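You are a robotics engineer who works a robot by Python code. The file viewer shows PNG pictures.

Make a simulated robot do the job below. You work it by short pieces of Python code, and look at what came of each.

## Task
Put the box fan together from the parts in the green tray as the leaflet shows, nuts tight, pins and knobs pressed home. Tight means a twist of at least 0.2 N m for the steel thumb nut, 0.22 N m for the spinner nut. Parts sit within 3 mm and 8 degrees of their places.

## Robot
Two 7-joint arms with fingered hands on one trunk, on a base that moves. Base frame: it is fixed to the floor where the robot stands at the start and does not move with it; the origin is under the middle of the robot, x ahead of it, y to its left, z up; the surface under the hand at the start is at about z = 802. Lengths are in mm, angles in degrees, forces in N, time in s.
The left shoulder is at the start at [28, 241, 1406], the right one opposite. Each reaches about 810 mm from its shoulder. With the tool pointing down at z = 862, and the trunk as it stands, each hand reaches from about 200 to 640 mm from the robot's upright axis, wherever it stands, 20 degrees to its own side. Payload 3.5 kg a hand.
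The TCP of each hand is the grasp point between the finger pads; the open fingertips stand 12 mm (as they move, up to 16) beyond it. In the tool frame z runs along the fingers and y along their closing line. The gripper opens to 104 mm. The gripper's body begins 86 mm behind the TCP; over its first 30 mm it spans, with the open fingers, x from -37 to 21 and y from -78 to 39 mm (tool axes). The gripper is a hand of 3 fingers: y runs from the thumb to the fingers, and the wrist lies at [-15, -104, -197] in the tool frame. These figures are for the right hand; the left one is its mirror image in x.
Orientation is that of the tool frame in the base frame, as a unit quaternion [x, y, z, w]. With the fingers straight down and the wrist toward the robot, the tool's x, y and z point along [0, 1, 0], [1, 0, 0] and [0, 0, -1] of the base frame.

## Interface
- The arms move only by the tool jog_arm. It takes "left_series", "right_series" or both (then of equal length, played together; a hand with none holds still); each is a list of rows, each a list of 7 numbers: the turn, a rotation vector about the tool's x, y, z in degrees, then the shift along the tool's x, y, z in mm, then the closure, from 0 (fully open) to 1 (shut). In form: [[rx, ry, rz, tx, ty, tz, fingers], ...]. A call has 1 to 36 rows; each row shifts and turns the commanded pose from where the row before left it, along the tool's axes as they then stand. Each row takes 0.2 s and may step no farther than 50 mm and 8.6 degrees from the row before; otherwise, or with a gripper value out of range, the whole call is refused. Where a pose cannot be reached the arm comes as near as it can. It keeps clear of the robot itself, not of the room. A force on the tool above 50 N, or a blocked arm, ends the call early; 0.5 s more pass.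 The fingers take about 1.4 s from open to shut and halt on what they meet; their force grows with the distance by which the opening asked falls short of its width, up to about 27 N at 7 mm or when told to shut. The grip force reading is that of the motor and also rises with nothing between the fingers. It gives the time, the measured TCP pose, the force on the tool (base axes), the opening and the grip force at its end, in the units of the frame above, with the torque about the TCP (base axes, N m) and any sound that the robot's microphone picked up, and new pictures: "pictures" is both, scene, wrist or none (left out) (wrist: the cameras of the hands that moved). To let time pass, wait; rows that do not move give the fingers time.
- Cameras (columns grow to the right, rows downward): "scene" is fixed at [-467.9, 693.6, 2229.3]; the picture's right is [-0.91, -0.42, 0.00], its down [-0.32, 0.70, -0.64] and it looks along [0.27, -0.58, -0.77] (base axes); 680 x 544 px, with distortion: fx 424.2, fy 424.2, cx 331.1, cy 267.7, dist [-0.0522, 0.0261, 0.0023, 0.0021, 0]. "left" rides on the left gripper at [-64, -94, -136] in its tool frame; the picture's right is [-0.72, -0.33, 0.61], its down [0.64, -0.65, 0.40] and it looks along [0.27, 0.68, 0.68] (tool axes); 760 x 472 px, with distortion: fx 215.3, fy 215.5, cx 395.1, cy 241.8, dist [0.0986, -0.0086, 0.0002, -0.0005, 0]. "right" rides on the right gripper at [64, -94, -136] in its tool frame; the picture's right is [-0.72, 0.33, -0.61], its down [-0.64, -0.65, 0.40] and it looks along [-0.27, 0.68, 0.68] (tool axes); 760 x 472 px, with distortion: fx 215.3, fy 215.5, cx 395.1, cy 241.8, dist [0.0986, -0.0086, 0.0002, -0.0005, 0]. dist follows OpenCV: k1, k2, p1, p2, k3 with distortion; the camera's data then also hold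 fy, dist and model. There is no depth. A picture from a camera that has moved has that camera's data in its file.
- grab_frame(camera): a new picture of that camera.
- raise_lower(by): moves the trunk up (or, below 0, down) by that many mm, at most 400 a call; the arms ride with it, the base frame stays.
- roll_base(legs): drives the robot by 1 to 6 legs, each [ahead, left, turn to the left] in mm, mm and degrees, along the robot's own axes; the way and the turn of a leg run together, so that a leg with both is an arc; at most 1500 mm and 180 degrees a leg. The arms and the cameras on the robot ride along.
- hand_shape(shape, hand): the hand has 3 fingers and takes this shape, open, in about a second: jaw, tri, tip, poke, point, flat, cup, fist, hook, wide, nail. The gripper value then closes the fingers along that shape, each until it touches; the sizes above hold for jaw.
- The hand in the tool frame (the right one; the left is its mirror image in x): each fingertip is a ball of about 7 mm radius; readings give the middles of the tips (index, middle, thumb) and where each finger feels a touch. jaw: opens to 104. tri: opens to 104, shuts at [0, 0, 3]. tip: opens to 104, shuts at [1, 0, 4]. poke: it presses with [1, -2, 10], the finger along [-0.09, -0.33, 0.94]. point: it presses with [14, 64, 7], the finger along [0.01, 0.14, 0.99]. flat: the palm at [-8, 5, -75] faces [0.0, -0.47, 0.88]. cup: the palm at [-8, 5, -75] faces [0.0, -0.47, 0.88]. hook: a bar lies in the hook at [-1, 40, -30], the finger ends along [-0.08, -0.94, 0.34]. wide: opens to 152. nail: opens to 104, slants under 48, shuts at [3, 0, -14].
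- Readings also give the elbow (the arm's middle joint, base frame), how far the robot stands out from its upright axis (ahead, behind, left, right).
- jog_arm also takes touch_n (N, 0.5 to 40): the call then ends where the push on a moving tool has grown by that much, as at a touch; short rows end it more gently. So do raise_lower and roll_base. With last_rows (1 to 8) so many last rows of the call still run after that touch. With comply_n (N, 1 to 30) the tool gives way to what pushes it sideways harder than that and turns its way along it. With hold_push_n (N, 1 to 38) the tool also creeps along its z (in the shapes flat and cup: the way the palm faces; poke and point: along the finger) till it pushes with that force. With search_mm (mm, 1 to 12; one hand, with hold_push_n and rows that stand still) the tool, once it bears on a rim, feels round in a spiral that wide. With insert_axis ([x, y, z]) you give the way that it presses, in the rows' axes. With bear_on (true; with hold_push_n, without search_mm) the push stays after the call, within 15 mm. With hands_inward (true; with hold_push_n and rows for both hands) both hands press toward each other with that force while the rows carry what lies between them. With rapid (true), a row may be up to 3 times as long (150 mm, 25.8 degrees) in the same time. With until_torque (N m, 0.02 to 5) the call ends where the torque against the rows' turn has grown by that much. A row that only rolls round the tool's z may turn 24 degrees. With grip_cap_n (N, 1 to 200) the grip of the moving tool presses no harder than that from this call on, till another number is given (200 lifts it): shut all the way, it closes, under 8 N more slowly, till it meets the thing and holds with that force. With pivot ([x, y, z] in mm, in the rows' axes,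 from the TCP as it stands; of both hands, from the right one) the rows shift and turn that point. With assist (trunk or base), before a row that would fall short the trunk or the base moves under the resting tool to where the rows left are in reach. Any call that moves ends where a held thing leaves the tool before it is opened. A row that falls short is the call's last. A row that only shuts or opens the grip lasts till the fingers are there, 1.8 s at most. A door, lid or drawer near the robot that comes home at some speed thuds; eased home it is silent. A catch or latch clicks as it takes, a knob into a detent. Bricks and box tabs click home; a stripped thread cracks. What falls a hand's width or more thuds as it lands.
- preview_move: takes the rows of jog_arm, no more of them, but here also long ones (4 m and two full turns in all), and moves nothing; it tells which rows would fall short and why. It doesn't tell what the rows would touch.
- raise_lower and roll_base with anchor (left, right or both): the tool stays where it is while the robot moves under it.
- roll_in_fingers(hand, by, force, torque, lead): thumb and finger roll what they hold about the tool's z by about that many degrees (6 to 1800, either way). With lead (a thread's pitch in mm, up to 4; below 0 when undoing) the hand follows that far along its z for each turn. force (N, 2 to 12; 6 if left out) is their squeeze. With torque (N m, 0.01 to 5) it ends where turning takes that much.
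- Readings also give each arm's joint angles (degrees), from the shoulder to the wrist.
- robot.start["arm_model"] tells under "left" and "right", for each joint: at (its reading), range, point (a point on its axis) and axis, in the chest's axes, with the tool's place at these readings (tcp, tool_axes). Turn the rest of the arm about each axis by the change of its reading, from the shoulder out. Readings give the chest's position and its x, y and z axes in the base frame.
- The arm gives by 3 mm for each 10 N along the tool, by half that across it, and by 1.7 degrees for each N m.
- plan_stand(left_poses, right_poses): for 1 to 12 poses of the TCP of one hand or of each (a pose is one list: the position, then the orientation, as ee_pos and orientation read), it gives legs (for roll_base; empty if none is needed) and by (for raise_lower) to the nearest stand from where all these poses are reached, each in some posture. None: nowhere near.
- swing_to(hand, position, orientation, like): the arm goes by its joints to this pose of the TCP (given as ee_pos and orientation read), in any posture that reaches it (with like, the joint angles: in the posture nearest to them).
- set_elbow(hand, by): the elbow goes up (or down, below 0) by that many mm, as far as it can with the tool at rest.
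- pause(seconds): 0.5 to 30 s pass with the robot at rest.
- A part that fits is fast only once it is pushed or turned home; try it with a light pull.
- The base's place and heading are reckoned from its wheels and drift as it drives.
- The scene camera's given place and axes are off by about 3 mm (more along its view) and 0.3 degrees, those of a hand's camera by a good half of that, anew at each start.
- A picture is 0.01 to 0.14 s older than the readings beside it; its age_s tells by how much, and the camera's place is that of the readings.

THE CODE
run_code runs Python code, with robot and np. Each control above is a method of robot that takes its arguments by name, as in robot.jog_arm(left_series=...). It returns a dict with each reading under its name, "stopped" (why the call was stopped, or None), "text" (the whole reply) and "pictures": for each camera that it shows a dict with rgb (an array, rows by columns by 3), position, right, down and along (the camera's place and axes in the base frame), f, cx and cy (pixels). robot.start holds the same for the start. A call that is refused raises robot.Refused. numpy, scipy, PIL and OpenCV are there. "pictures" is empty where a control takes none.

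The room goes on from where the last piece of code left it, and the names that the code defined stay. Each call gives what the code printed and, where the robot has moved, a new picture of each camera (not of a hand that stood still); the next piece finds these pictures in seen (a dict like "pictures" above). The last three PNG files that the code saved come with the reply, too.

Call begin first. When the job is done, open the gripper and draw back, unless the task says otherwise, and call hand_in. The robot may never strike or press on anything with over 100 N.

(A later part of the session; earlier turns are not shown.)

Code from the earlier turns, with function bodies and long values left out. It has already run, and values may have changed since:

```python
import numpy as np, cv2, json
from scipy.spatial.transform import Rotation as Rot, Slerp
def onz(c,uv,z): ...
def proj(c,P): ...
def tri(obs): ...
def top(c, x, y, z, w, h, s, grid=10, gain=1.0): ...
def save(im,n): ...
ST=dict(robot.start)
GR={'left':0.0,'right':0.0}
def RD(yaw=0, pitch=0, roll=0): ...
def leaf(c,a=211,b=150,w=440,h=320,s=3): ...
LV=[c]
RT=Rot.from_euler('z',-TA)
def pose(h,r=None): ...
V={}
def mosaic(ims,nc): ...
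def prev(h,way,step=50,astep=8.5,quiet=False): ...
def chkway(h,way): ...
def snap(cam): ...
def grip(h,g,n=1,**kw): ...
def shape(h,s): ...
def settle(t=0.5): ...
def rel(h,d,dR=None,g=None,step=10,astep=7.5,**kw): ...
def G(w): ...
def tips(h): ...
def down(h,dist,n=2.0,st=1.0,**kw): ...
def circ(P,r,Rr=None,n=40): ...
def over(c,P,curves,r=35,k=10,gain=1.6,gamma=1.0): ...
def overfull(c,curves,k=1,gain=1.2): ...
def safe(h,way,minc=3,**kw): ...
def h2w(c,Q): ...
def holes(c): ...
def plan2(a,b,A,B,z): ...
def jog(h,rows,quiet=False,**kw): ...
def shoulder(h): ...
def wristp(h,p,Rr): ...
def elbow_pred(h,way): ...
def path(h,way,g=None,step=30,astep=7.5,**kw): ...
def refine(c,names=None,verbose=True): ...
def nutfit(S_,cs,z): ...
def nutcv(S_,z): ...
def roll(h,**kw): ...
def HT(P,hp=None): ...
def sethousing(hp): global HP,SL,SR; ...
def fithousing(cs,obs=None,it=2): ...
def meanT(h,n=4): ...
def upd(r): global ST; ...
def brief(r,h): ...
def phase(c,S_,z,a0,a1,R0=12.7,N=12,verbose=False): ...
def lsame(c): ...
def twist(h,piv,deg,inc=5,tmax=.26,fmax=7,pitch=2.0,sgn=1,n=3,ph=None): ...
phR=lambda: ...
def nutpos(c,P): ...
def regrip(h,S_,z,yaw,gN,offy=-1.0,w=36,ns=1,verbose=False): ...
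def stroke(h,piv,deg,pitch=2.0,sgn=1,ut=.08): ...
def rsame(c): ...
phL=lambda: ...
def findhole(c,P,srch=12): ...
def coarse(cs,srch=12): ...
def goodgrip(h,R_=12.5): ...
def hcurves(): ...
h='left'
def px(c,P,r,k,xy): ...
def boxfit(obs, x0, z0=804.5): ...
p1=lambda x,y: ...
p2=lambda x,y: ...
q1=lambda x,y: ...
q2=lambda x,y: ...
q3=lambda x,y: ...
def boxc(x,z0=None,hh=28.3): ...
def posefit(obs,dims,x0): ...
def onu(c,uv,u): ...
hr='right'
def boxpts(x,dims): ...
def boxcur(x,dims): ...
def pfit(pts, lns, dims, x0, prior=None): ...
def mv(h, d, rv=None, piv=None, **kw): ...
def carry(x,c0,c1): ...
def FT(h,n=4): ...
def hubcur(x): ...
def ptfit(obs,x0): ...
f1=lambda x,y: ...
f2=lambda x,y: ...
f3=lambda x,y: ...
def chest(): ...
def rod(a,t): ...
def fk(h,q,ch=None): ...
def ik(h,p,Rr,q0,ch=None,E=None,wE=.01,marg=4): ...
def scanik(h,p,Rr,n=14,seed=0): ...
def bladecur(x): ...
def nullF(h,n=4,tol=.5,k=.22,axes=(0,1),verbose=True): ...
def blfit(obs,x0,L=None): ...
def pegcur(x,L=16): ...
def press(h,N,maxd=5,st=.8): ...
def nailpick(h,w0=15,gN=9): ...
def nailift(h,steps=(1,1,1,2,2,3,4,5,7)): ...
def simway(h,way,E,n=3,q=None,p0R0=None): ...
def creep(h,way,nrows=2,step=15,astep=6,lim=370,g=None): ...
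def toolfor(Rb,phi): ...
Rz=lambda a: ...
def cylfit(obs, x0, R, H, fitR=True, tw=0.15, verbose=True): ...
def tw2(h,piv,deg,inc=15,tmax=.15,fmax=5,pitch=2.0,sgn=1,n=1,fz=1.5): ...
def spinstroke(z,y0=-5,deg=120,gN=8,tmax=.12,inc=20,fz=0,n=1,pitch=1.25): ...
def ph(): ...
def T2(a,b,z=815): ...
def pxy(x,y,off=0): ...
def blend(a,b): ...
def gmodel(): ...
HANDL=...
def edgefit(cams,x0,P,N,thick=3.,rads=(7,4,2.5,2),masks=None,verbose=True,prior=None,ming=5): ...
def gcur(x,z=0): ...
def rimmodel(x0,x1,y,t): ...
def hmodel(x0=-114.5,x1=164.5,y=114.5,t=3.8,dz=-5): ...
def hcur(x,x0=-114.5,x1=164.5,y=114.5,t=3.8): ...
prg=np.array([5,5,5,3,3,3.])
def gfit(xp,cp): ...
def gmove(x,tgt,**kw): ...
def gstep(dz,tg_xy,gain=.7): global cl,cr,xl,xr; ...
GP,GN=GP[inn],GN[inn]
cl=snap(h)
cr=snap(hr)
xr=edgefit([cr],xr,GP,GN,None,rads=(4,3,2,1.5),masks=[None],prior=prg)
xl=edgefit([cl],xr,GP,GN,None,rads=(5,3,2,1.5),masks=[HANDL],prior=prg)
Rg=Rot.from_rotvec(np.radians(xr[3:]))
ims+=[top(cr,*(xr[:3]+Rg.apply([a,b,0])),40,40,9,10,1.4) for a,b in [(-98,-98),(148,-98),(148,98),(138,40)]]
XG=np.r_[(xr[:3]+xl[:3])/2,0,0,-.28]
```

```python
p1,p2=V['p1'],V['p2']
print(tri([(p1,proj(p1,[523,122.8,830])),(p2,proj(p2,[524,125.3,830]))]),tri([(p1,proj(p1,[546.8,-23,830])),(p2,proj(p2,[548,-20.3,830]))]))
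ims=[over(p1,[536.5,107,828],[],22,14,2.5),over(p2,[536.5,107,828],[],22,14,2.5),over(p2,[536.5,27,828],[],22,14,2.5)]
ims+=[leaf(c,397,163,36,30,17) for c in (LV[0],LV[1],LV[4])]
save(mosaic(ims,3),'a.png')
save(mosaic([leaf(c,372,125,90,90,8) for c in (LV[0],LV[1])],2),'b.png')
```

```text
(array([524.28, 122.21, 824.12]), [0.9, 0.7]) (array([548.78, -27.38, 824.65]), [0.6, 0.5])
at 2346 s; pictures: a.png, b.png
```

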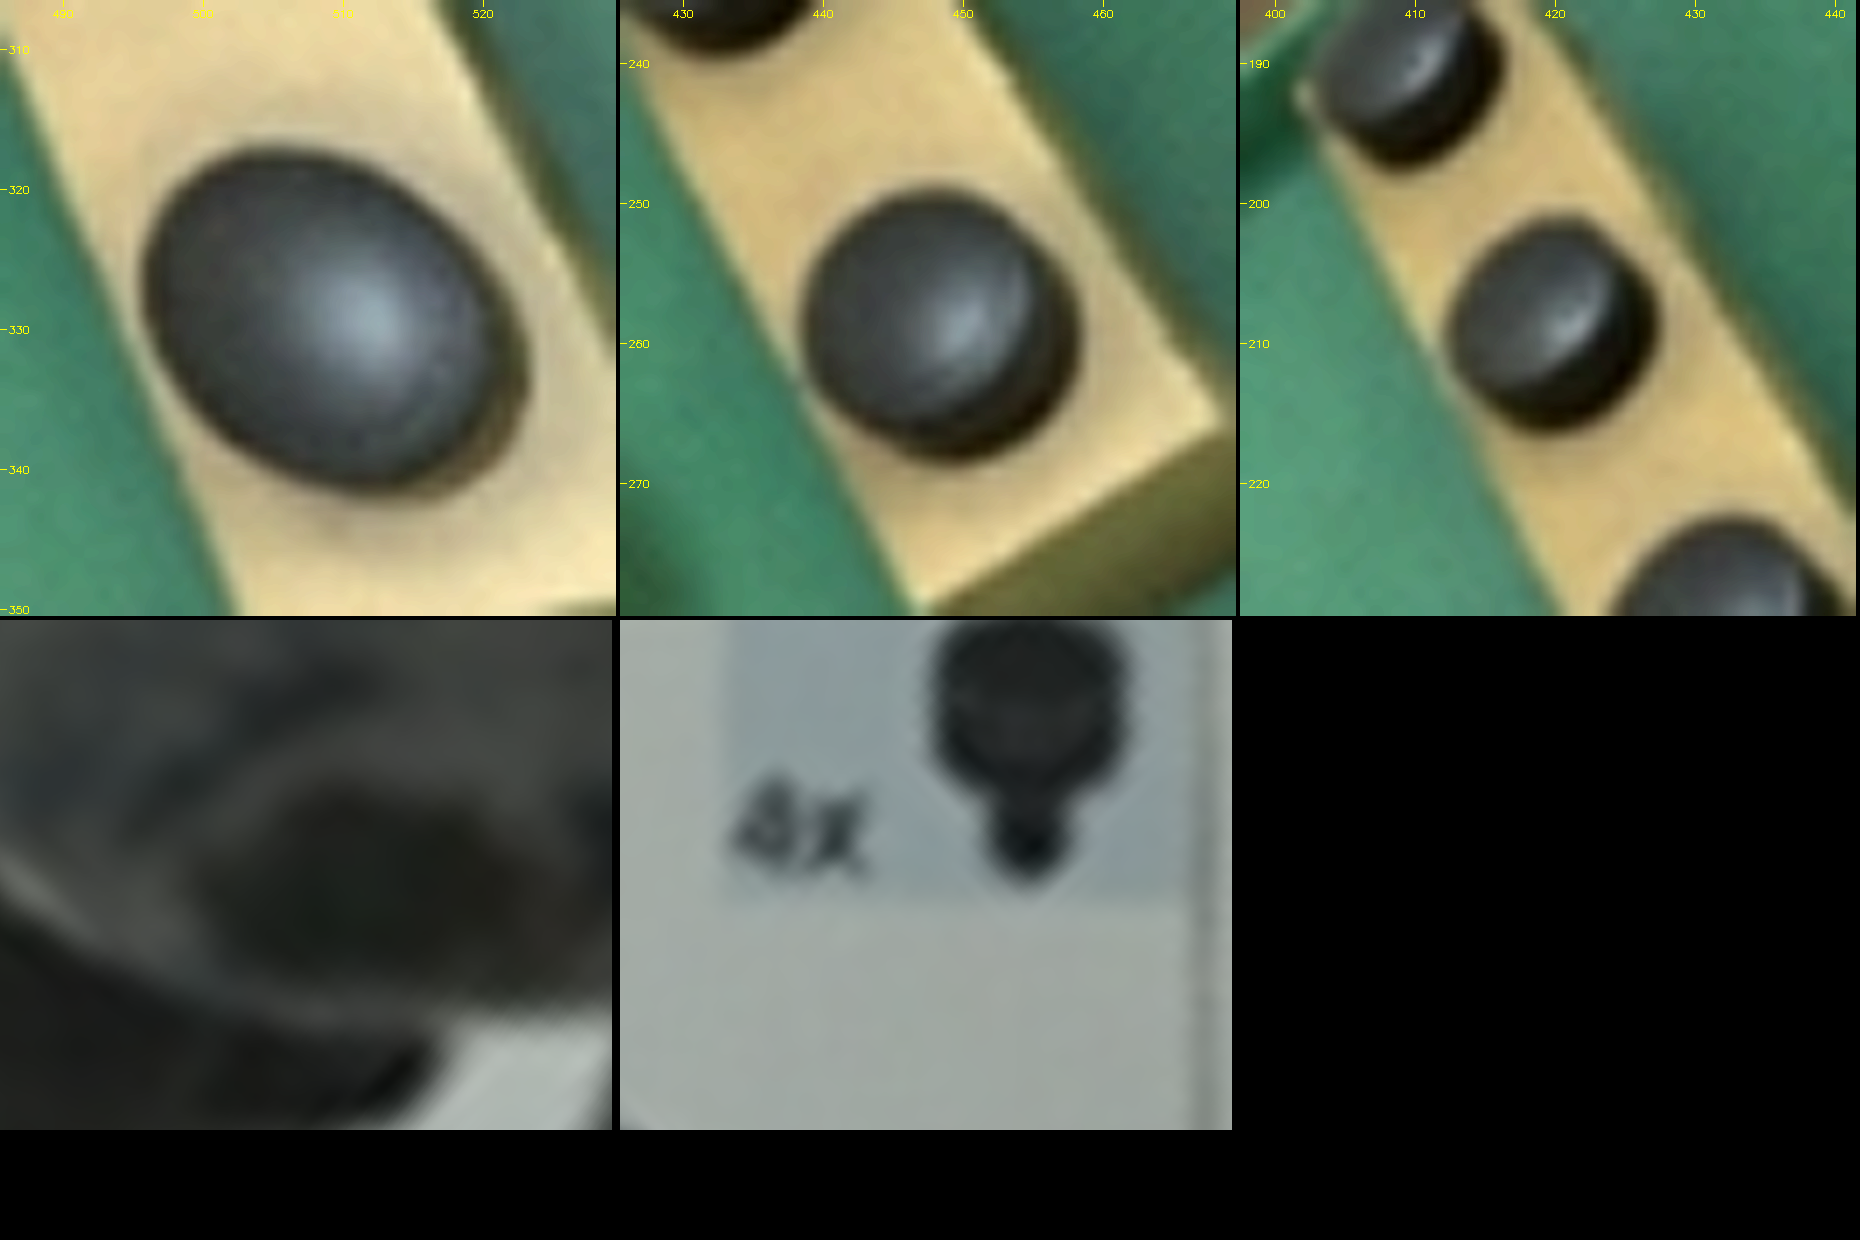

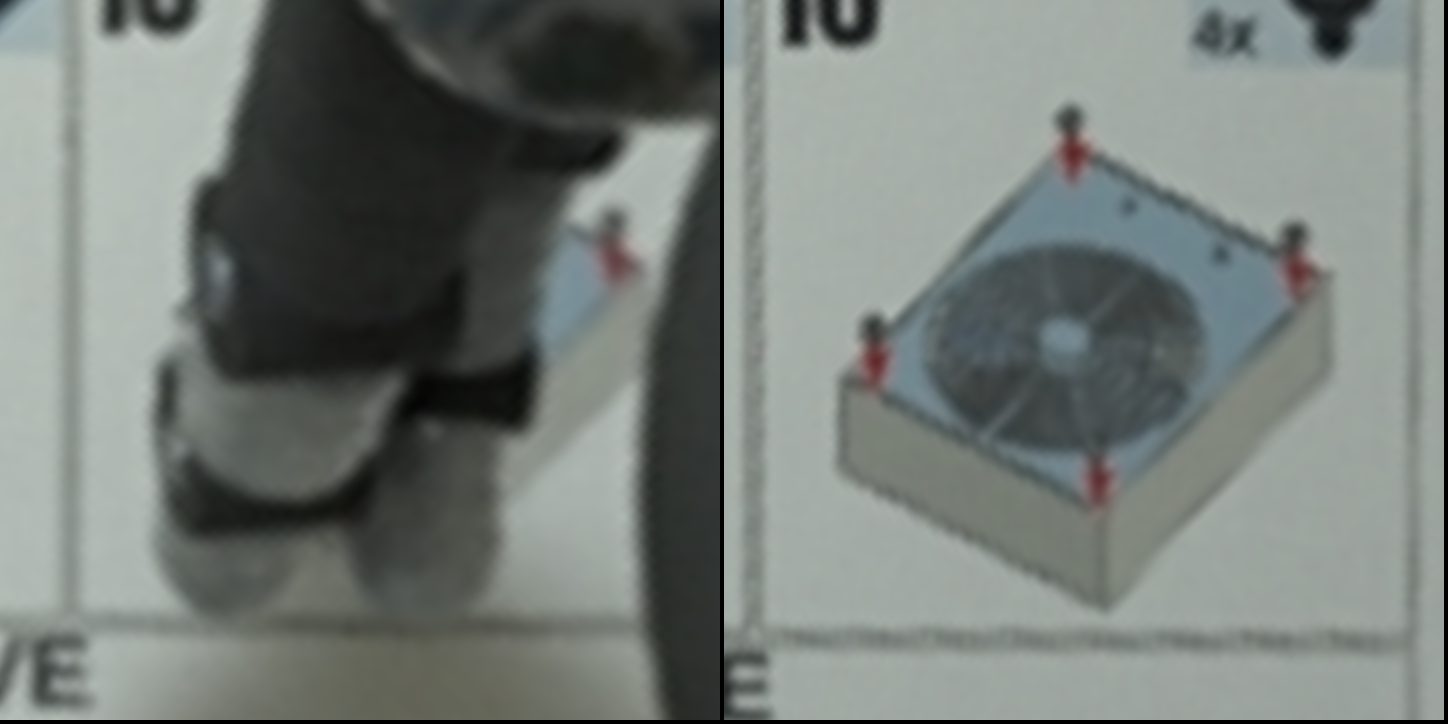

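```python
def ringmodel(R,n=36):
    t=np.radians(np.arange(n)*360/n);N=np.stack([np.cos(t),np.sin(t),0*t],1);return N*R,N
PINP,PINN=ringmodel(9.0,48)
def pinfit(c,xy,z=832.0,mask=None,H=7.7):
    return edgefit([c],[xy[0],xy[1],z,0,0,0],PINP,PINN,H,rads=(3,2,1.5),masks=[mask],prior=np.array([3,3,.02,.01,.01,.01]))
for c in (p1,p2):
    for v in (107.2,67.3,27.3,-12.6): x=pinfit(c,(536.1,v))
rel(h,[0,0,5],quiet=True)
shape(h,'nail');grip(h,G(28),1,grip_cap_n=5,quiet=True);tips(h)
NOFF=np.array([-2.5,-.7,0]);Rq=RD(-55)
way=[(np.r_[536.1,107.2,850]-Rq.apply(NOFF),Rq),(np.r_[536.1,107.2,833]-Rq.apply(NOFF),Rq)]
print(prev(h,way));creep(h,way,4,12,6,372)
settle(.6);c=snap(h);Q=np.array([536.1,107.2,832])
save(over(c,Q,[circ(Q,9),circ(Q-[0,0,7.7],9)],30,12,1.8),'a.png')
```

```text
fit [535.9  107.11 832.  ] rot [-0. -0. -0.] n [48] med 0.22
fit [536.04  67.14 832.  ] rot [-0. -0. -0.] n [48] med 0.25
fit [536.14  27.13 832.  ] rot [ 0.  0. -0.] n [48] med 0.25
fit [536.22 -13.32 832.  ] rot [-0. -0.  0.] n [48] med 0.31
fit [536.93 107.13 832.  ] rot [ 0.  0. -0.] n [48] med 0.26
fit [537.06  67.17 832.  ] rot [ 0.  0. -0.] n [48] med 0.23
fit [537.24  27.24 832.  ] rot [ 0.  0. -0.] n [48] med 0.26
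fit [537.93 -14.64 832.  ] rot [-0. -0. -0.] n [48] med 0.59
  tips [[-1.7, 19.7, -14.5], [9.2, -4.6, -48.1], [-3.1, -21.6, -15.2]]
True
   [549. 116. 860.] el [303. 356. 940.] [ 12.  36. -13. 131.  59. -85. -25.]
   [540. 109. 832.] el [270. 341. 928.] [  4.  33. -14. 134.  47. -81. -17.]
at 2352 s; pictures: scene, left, a.png
```

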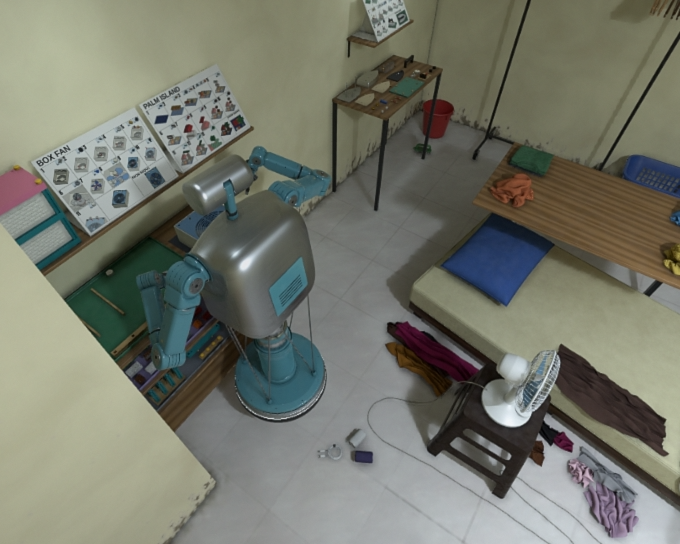

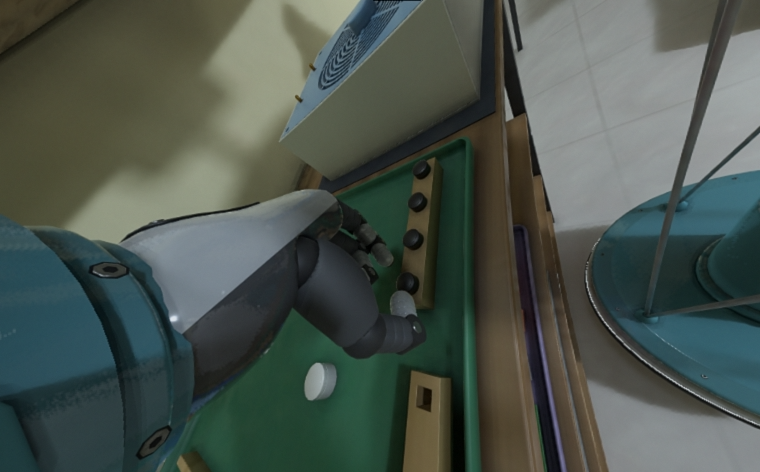

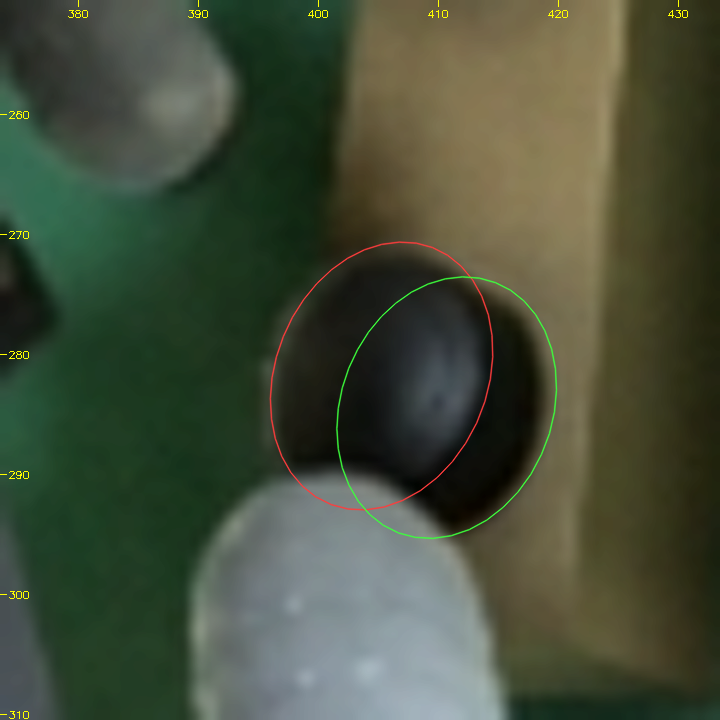

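```python
PINP,PINN=ringmodel(8.5,48)
x=pinfit(c,(536.2,107.2),mask=np.array([(385,312),(388,292),(400,287),(412,292),(418,310)],np.int32))
pt,Rt=c['tool'];d=np.r_[x[:2],824]-Rt.apply(NOFF)-pt;print(d)
rel(h,d,step=3,quiet=True)
def nailpick2(h,w0,gN,dist=10):
    grip(h,G(w0),2,grip_cap_n=4,quiet=True)
    down(h,dist,1.5,.7)
    rel(h,[0,0,.4],quiet=True)
    grip(h,1.0,4,grip_cap_n=4);tips(h)
    nullF(h,3,tol=.6)
    grip(h,1.0,2,grip_cap_n=gN);tips(h)
    nullF(h,2,tol=.7)
nailpick2(h,24,7)
c=snap(h);save(over(c,Q,[],30,12,1.8),'a.png')
```

```text
fit [536.05 107.73 832.  ] rot [ 0.  0. -0.] n [37] med 0.26
[-0.94 -0.85 -8.31]
t2356.9 left p [540.3 108.5 815.6] yaw -55.0 z [-0.003, 0.001, -1.0] F [ 0.1 -0.5  0.2] T [0.   0.   0.01] w 24.9 gf 0.0 el [264. 337. 927.] touch [[-6.1, 14.9, -7.5], None, None] STOP:stopped in row 13 (left hand): the force on the tool changed by as much as was asked; the commanded pose now l
t2359.0 left p [538.8 107.5 817.6] yaw -55.2 z [-0.003, 0.001, -1.0] F [-0.2  0.   0.9] T [ 0.02 -0.01  0.01] w 13.0 gf 4.0 el [261. 335. 927.] touch [[-3.3, 7.3, -12.2], None, [-2.6, -8.4, -14.4]] 
  tips [[-3.0, 12.3, -13.0], [9.0, -3.0, -53.9], [-3.1, -14.8, -15.6]]
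   F [0.04 0.32 0.66] p [538.9 107.5 817.6]
t2360.3 left p [538.9 107.5 817.5] yaw -55.2 z [-0.003, 0.001, -1.0] F [-0.2  0.1  0.1] T [-0.03  0.03  0.04] w 12.7 gf 7.1 el [266. 337. 926.] touch [[-1.7, 9.4, -10.7], None, [-3.2, -9.1, -12.5]] 
  tips [[-3.0, 12.3, -13.0], [10.0, -3.5, -57.7], [-2.3, -15.1, -15.6]]
   F [-0.1   0.12  0.56] p [538.9 107.5 817.5]
at 2361 s; pictures: scene, left, a.png
```

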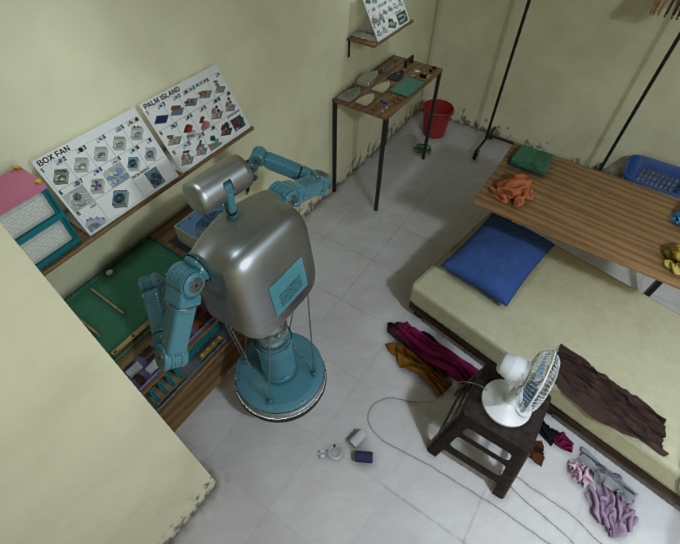

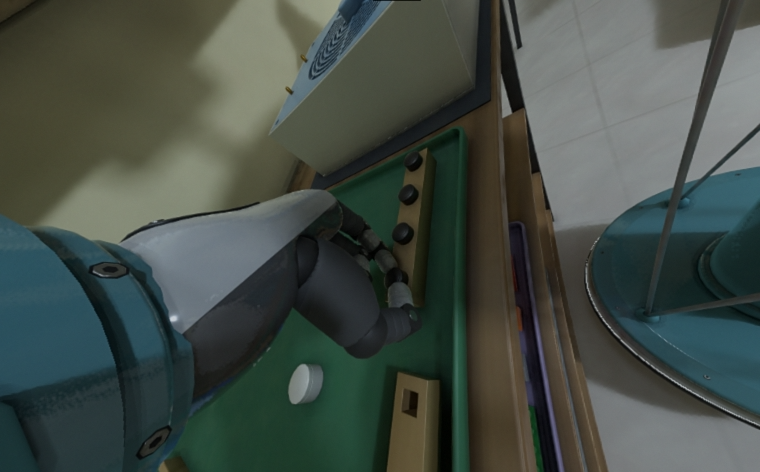

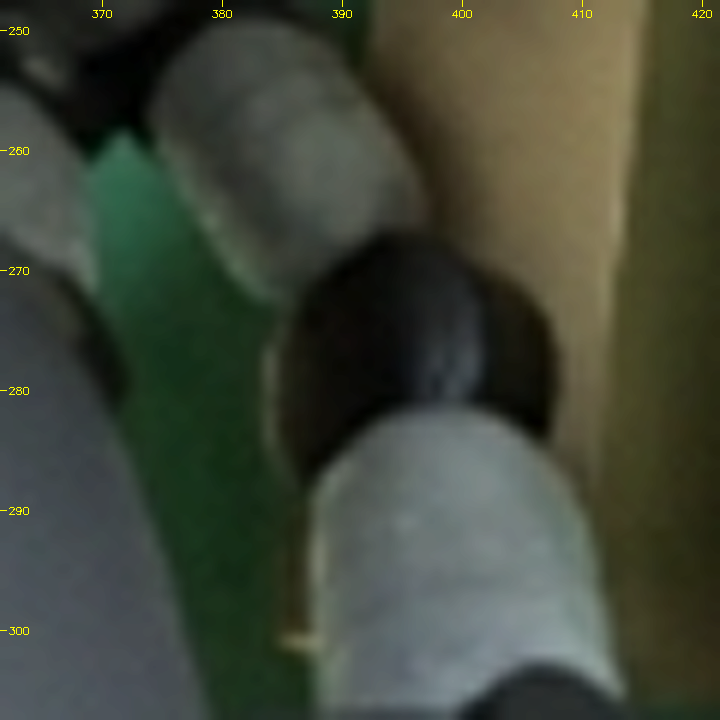

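```python
ok=nailift(h,(1.5,2,3,4,5,6,9));tips(h)
c=snap(h);V['pin1']=c;save(over(c,pose(h)[0]+[0,0,5],[],30,12,2.2),'a.png');brief(ST,h)
```

```text
z 819.1 F [ 0.1 -0.1 -0.1] w 12.3 [[-1.2, 9.4, -10.4], None, [-3.4, -8.6, -13.6]]
   z 820.9 F [-0.1 -0.4 -0.3] w 12.3 [[-2.3, 8.8, -11.3], None, [-2.7, -9.0, -12.9]]
   z 824.0 F [ 0.  -0.2  0.4] w 12.3 [[-1.4, 9.0, -10.9], None, [-2.7, -9.6, -13.4]]
   z 828.0 F [-0.1 -0.   0. ] w 12.2 [[-2.1, 8.6, -10.9], None, [-2.4, -9.6, -13.8]]
   z 831.9 F [ 0.4 -0.2  0.4] w 12.2 [[-1.8, 7.9, -10.8], None, [-3.2, -9.5, -13.7]]
   z 839.8 F [ 0.   0.2 -0.2] w 12.2 [[-1.3, 8.4, -10.7], None, [-3.6, -9.6, -14.0]]
   z 847.3 F [-0.1 -0.1  0.2] w 12.2 [[-2.4, 8.2, -11.3], None, [-3.0, -9.9, -13.6]]
  tips [[-3.0, 12.3, -13.0], [9.5, -2.1, -58.0], [-1.3, -14.9, -15.2]]
t2370.8 left p [538.2 107.6 847.3] yaw -55.0 z [-0.003, 0.001, -1.0] F [-0.1 -0.1  0.2] T [0.   0.   0.01] w 12.2 gf 7.5 el [278. 343. 932.] touch [[-2.4, 8.2, -11.3], None, [-3.0, -9.9, -13.6]]
at 2371 s; pictures: scene, left, a.png
```

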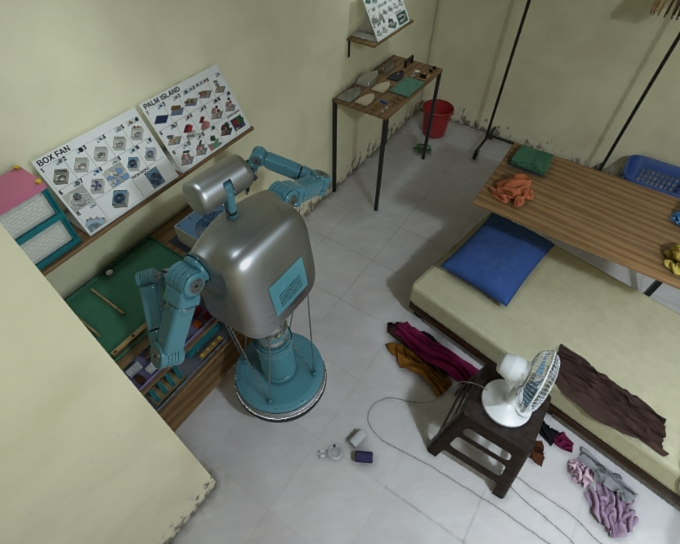

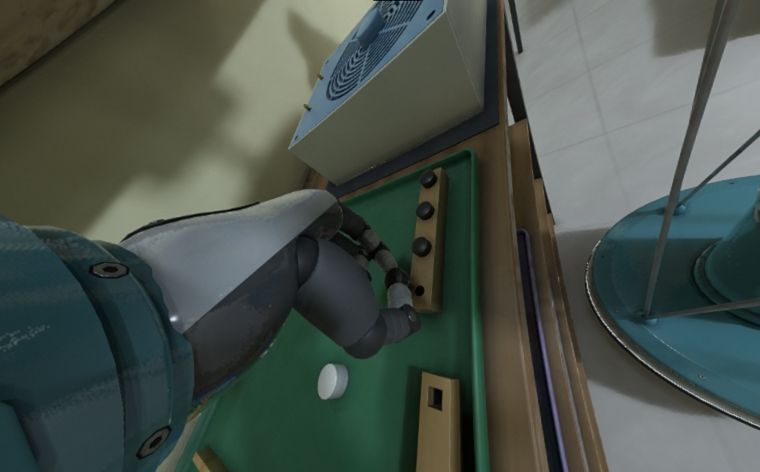

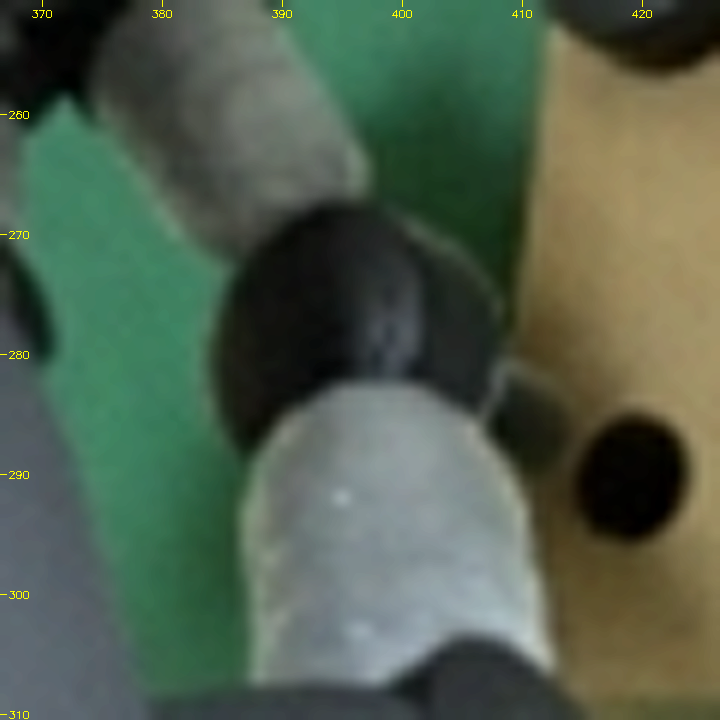

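```python
def GH(a,b,z=0,x=None):
    x=XG if x is None else x
    return x[:3]+Rot.from_rotvec(np.radians(x[3:])).apply([a,b,z])
Rq=RD(-70);Hh=GH(-98,98);print(Hh)
way=[((560,80,885),RD(-65)),((550,-30,940),Rq),(np.r_[Hh[:2],938]-Rq.apply(NOFF),Rq),(np.r_[Hh[:2],919]-Rq.apply(NOFF),Rq)]
print(chkway(h,way),prev(h,way))
creep(h,way,6,14,5,378);tips(h)
settle(.6);cl=snap(h)
xl=edgefit([cl],XG,GP,GN,None,rads=(5,3,2,1.5),masks=[HANDL],prior=np.array([3,3,1,.3,.3,1]))
Hh=GH(-98,98,0,xl);print(Hh)
pt,Rt=cl['tool'];Q=pt+Rt.apply([-2.5,-.7,-14.5])
cv=[circ(Q,8.5),circ(Q-[0,0,7.7],8.5),circ(Q-[0,0,22],3.7),circ(Hh,4.5)]
save(mosaic([over(cl,Q-[0,0,15],cv,28,13,2.2),overfull(cl,gcur(xl),1.5,1.3)],2),'a.png')
```

```text
[ 503.81 -126.59  901.2 ]
137.17656027079528 True
   [558.  56. 898.] el [363. 312. 932.] [ 24.  28. -23. 133.  53. -94. -14.]
   [551. -18. 934.] el [423. 262. 941.] [  36.   18.  -35.  132.   50. -100.   -4.]
   [523. -90. 938.] el [455. 227. 961.] [ 46.  13. -52. 130.  44. -96.  10.]
   [ 506. -126.  920.] el [468. 217. 972.] [ 50.  11. -63. 127.  41. -90.  18.]
  tips [[-2.7, 12.6, -13.1], [9.5, -2.1, -58.0], [-2.4, -14.9, -14.8]]
fit [ 601.7  -224.46  902.24] rot [ 0.    0.03 -0.55] n [44] med 0.09
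[ 504.65 -125.52  902.3 ]
at 2378 s; pictures: scene, left
```

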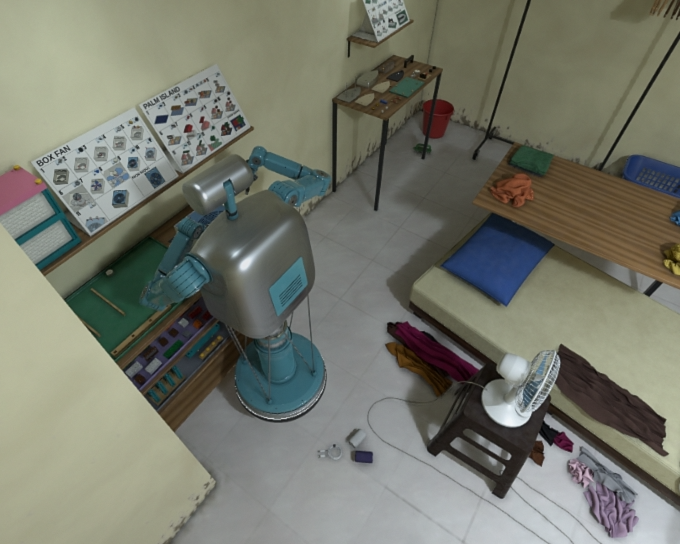

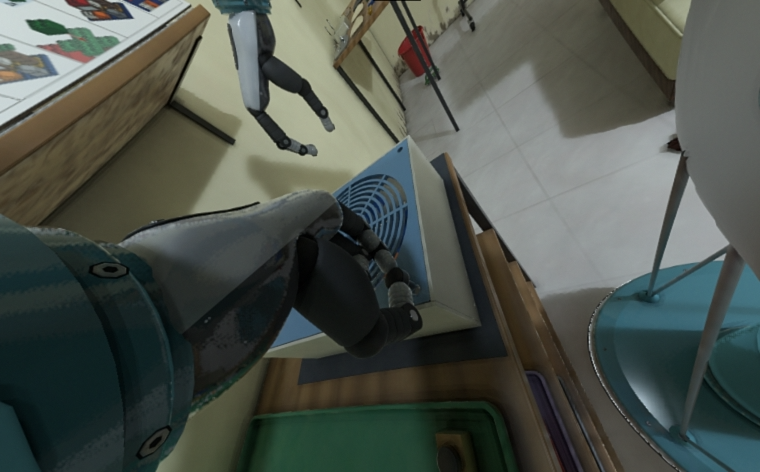

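```python
save(mosaic([over(cl,Q-[0,0,15],cv,28,13,2.2),over(cl,Q-[0,0,15],[],28,13,2.2)],2),'a.png')
```

```text
at 2378 s; pictures: a.png
```

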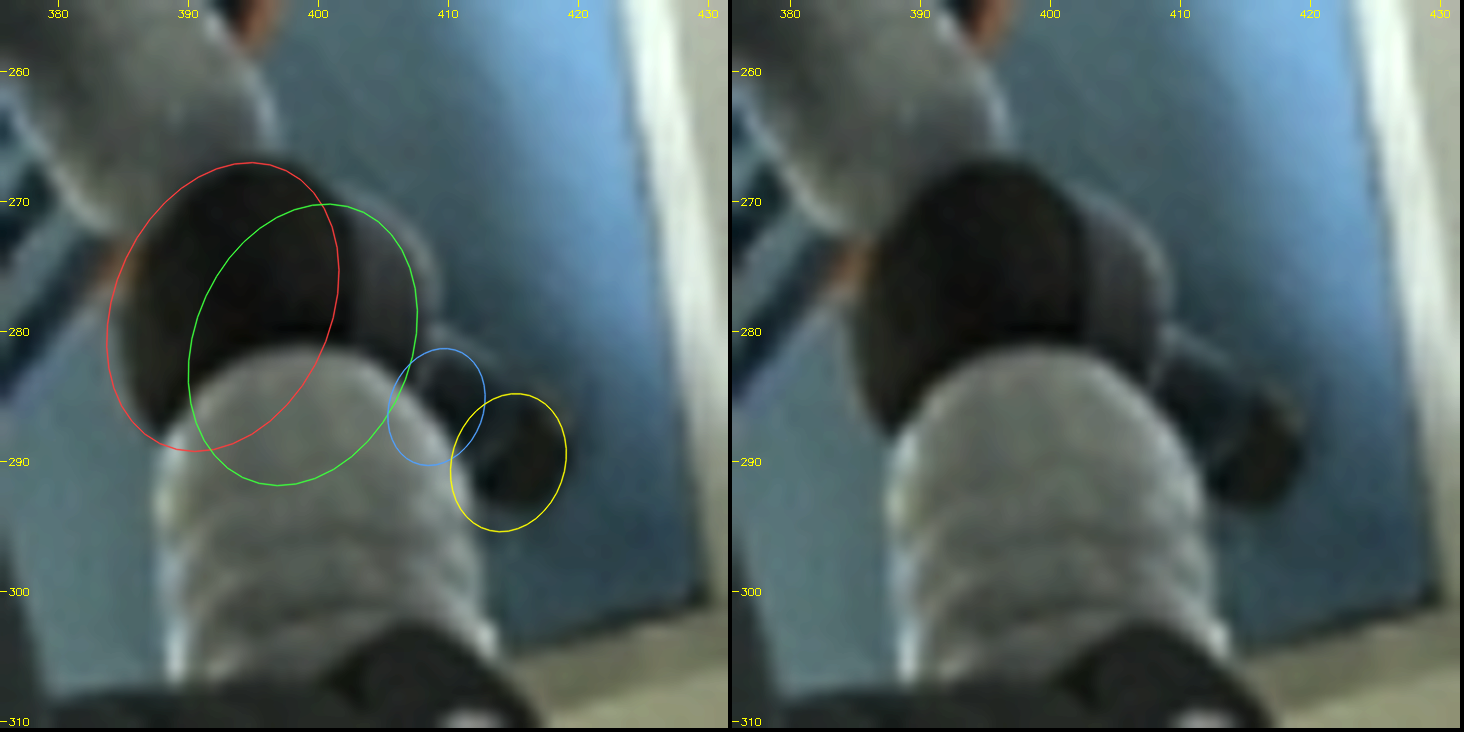

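```python
ax=proj(cl,np.r_[Q[:2],Hh[2]])+[1.2,-.7]
d=onz(cl,(415.3,288.5),Hh[2])-onz(cl,ax,Hh[2]);print(ax,d)
rel(h,d,quiet=True)
r=down(h,26,1.8,.8);tips(h)
F,T=FT(h,2)
c=snap(h);pt,Rt=c['tool'];Q=pt+Rt.apply([-2.5,-.7,-14.5]);print(Q)
save(mosaic([over(c,Q-[0,0,15],[circ(Q,8.5),circ(Q-[0,0,7.7],8.5),circ(Hh,4.5)],28,13,2.2),over(c,Q-[0,0,15],[],28,13,2.2)],2),'a.png')
```

```text
[416.96 288.25] [ 1.64 -0.25  0.  ]
t2381.8 left p [ 507.8 -126.1  907.6] yaw -70.0 z [0.0, 0.0, -1.0] F [ 0.6 -0.1  0.5] T [ 0.01  0.02 -0.02] w 12.2 gf 7.2 el [464. 218. 966.] touch [[-2.4, 8.2, -10.9], None, [-3.0, -10.0, -14.4]] STOP:stopped in row 16 (left hand): the force on the tool changed by as much as was asked; the commanded pose now l
  tips [[-2.7, 12.6, -13.1], [9.5, -2.1, -58.0], [-2.4, -14.9, -14.8]]
F [-0.09  0.49 -0.22] T [ 0.    0.01 -0.01] p [ 507.8 -126.1  907.6] [[-2.2, 8.6, -11.5], None, [-2.6, -10.2, -13.2]]
[ 505.33 -126.18  922.83]
at 2383 s; pictures: scene, left, a.png
```

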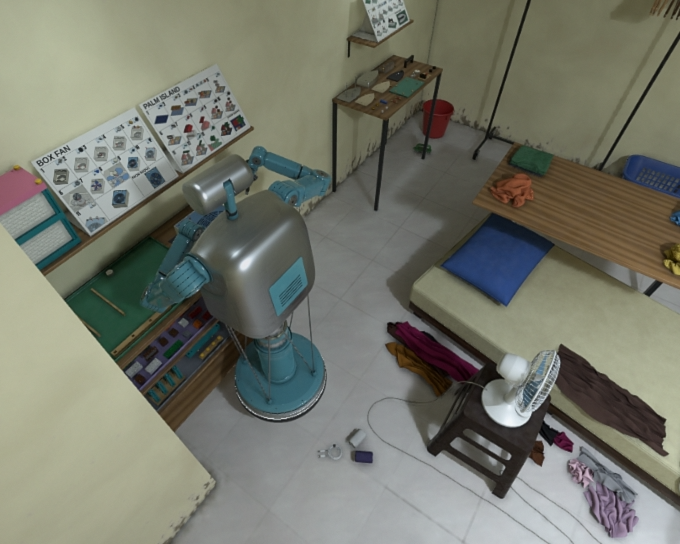

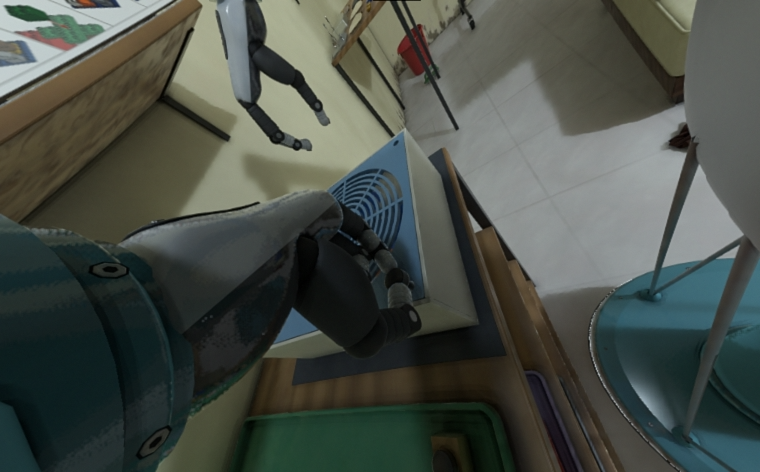

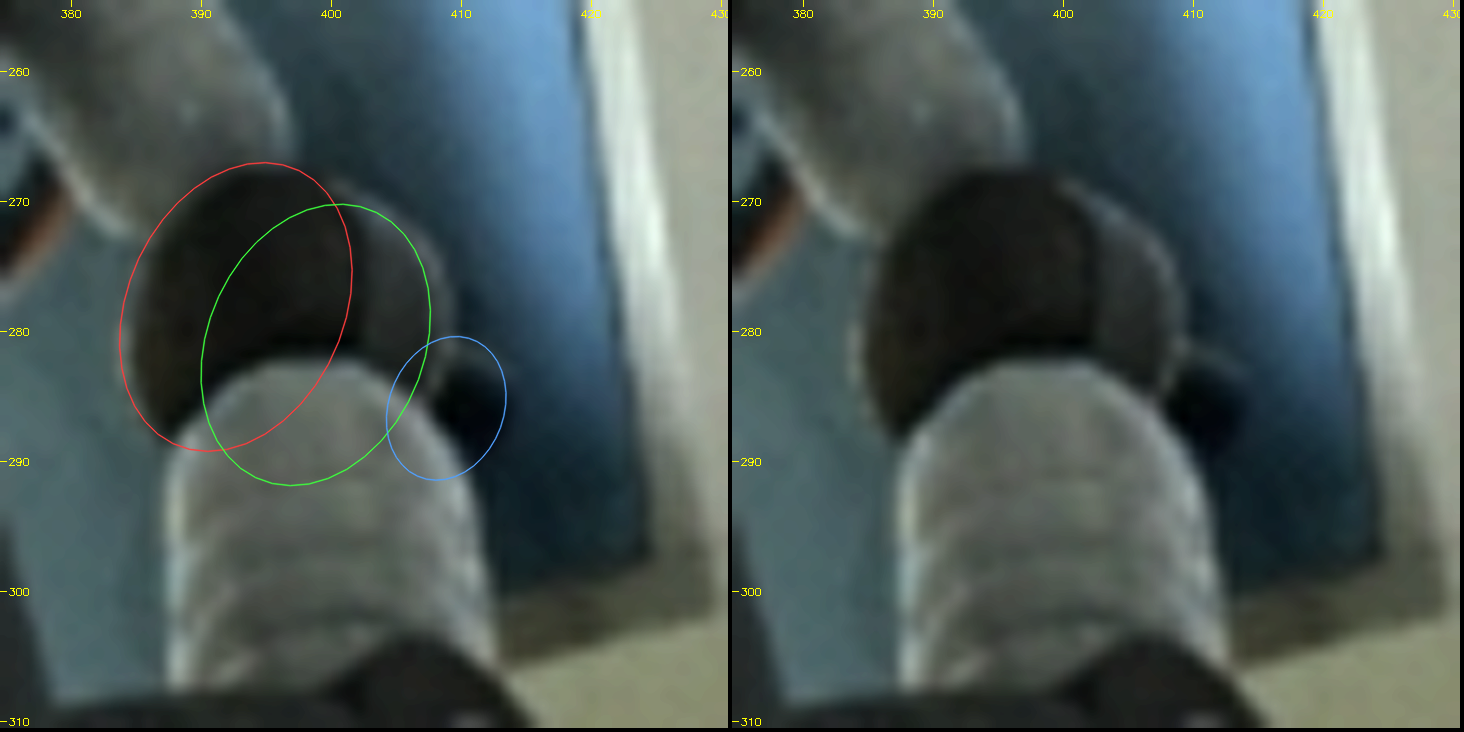

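```python
F=press(h,2.5,14,1.0);tips(h);brief(ST,h)
c=snap(h);pt,Rt=c['tool'];Q=pt+Rt.apply([-2.5,-.7,-14.5]);print(Q)
save(mosaic([over(c,Q-[0,0,15],[circ(Q,8.5),circ(Q-[0,0,7.7],8.5),circ(Hh,4.5)],28,13,2.2),over(c,Q-[0,0,15],[],28,13,2.2)],2),'a.png')
```

```text
z 907.6 F [-0.1  0.6 -0.2] w 12.2
   z 907.4 F [ 0.1 -0.2  2. ] w 12.3
   z 907.5 F [ 0.3 -0.   3.7] w 12.8
  tips [[-2.7, 12.6, -13.1], [9.5, -2.1, -58.0], [-2.4, -14.9, -14.8]]
t2385.9 left p [ 507.9 -125.4  907.5] yaw -70.0 z [-0.001, -0.002, -1.0] F [ 0.3 -0.   3.7] T [ 0.01  0.05 -0.01] w 12.8 gf 7.1 el [465. 222. 966.] touch [[-2.0, 8.2, -10.7], None, [-2.2, -9.8, -13.6]] 
[ 505.43 -125.44  922.15]
at 2386 s; pictures: scene, a.png
```

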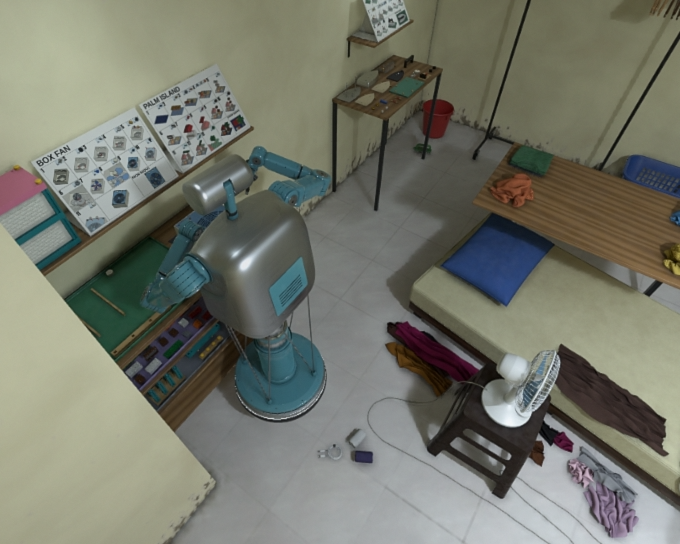

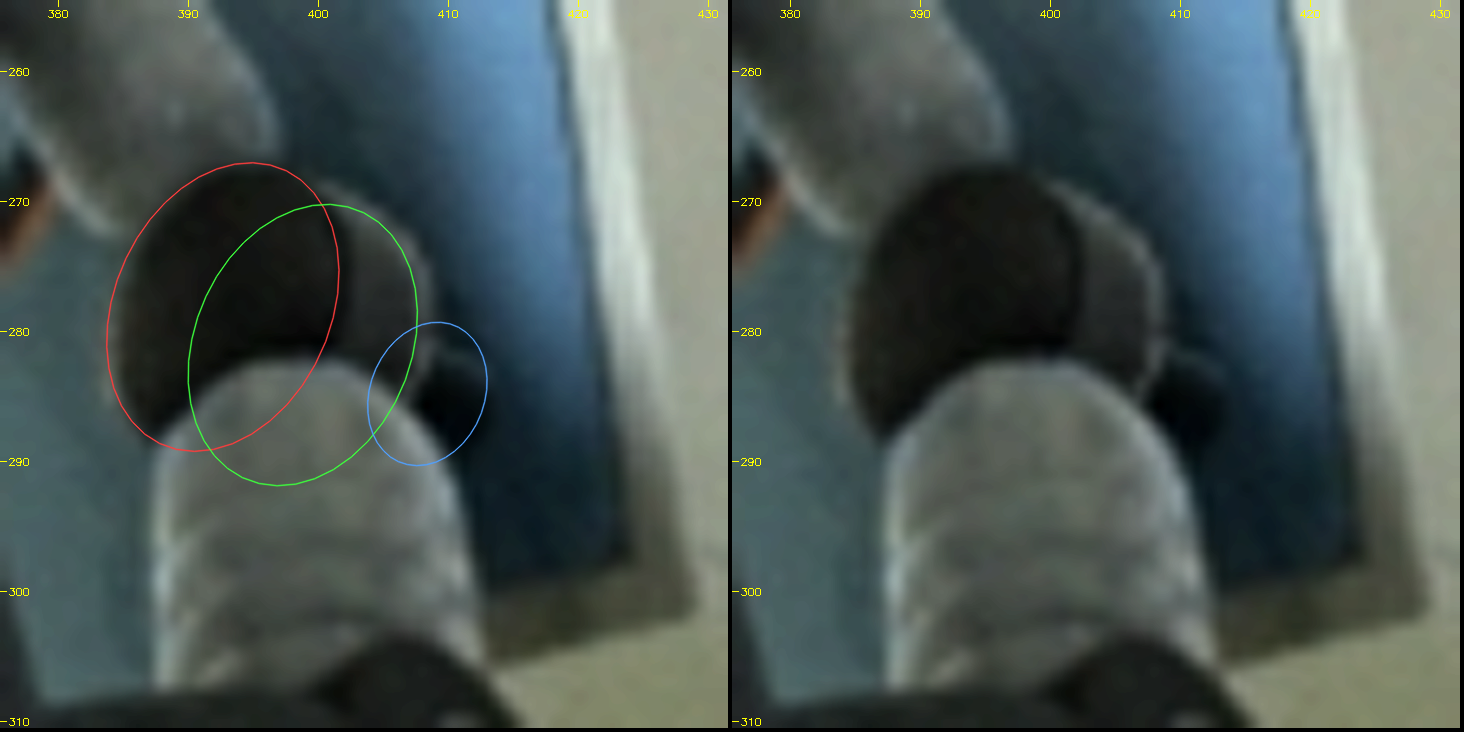

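```python
rel(h,[0,0,.6],quiet=True);FT(h,1)
def probe(h,dx,dy):
    jog(h,[[0,0,0,dx,dy,0,GR[h]]],quiet=True);r=settle(.7);F=pose(h)[1].inv().apply(RT.apply(r[h+'_mean force']));print('  ',dx,dy,'Ftool',F.round(2),pose(h)[0].round(1));return F
for d in [(0,.7),(0,.7),(0,-.7),(0,-.7),(0,-.7),(0,-.7),(0,.7),(0,.7)]: probe(h,*d)
c=snap(h);save(over(c,Q-[0,0,15],[],28,13,2.6),'a.png')
```

```text
F [ 0.57 -0.44  3.61] T [-0.01 -0.03 -0.01] p [ 507.8 -125.4  907.4] [[-1.6, 8.1, -12.4], None, [-3.8, -10.6, -14.0]]
   0 0.7 Ftool [ 0.1  -1.65 -2.87] [ 508.1 -125.8  907.3]
   0 0.7 Ftool [-0.01 -1.48 -2.42] [ 508.1 -125.8  907.3]
   0 -0.7 Ftool [ 0.06 -1.36 -2.52] [ 508.  -125.7  907.3]
   0 -0.7 Ftool [ 0.52 -0.47 -2.29] [ 508.  -125.7  907.2]
   0 -0.7 Ftool [ 0.09  1.21 -2.75] [ 508.2 -124.9  907.2]
   0 -0.7 Ftool [ 0.07  1.98 -1.43] [ 507.6 -125.2  907.7]
   0 0.7 Ftool [ 0.15  1.41 -2.47] [ 507.7 -125.4  907.5]
   0 0.7 Ftool [-0.   -0.22 -0.96] [ 508.7 -126.4  906.9]
at 2396 s; pictures: scene, a.png
```

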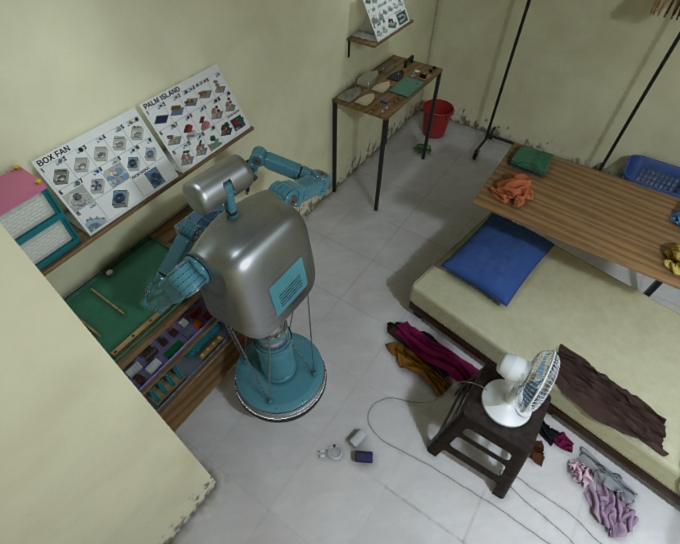

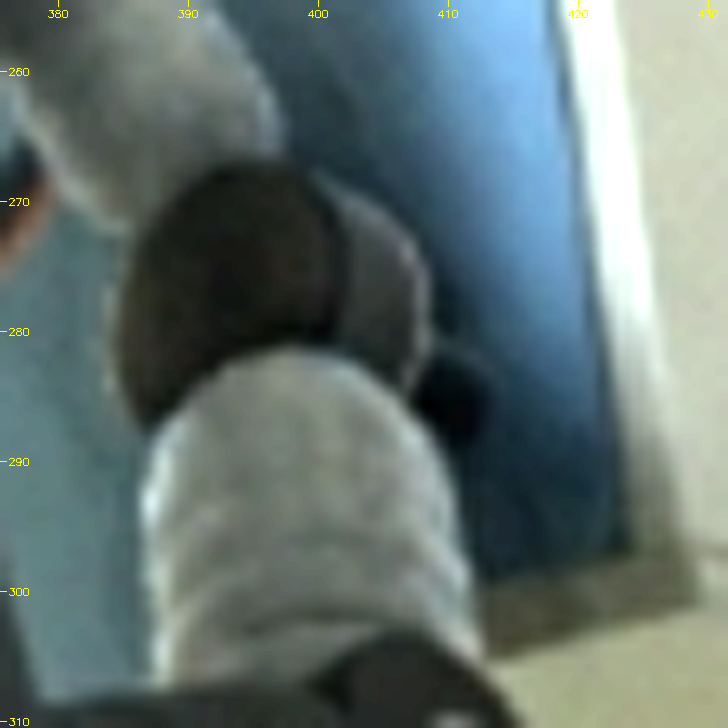

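```python
def wiggle(h,R=1.2,N=3.,turns=1,n=8,zmax=6):
    z0=pose(h)[0][2];last=np.zeros(2);F=np.array([0,0,N])
    for k in list(range(n*turns))+[None]:
        p=np.zeros(2) if k is None else R*np.array([np.cos(2*np.pi*k/n),np.sin(2*np.pi*k/n)])
        dz=float(np.clip((N-F[2])*.3,-.6,.9));d=p-last;last=p
        jog(h,[[0,0,0,float(d[0]),float(d[1]),dz,GR[h]]],quiet=True);r=settle(.5);F=RT.apply(r[h+'_mean force'])
        print('  ',p.round(1),'dz %.1f'%dz,'Ftool',pose(h)[1].inv().apply(F).round(1),pose(h)[0].round(1))
        if z0-pose(h)[0][2]>zmax: break
wiggle(h,1.3,3.,1)
c=snap(h);save(over(c,Q-[0,0,15],[],28,13,2.6),'a.png')
```

```text
[1.3 0. ] dz 0.0 Ftool [-0.5  0.2 -0.7] [ 509.8 -125.3  907.7]
   [0.9 0.9] dz 0.7 Ftool [-0.1 -1.1 -3. ] [ 509.1 -125.5  907.2]
   [0.  1.3] dz -0.0 Ftool [ 0.7 -2.5 -2.8] [ 509.7 -126.9  906. ]
   [-0.9  0.9] dz 0.1 Ftool [ 1.1 -1.7 -2.7] [ 508.6 -126.   906.8]
   [-1.3  0. ] dz 0.1 Ftool [ 0.5  0.5 -2.6] [ 507.4 -126.7  906.4]
   [-0.9 -0.9] dz 0.1 Ftool [ 0.1  1.5 -2.6] [ 507.3 -124.7  907.1]
   [-0.  -1.3] dz 0.1 Ftool [-0.4  1.7 -2.7] [ 508.1 -124.9  906.6]
   [ 0.9 -0.9] dz 0.1 Ftool [-0.6  1.6 -2.6] [ 508.8 -124.1  906.9]
   [0. 0.] dz 0.1 Ftool [-0.1 -0.2 -2.9] [ 508.4 -125.8  907.1]
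at 2404 s; pictures: scene, a.png
```

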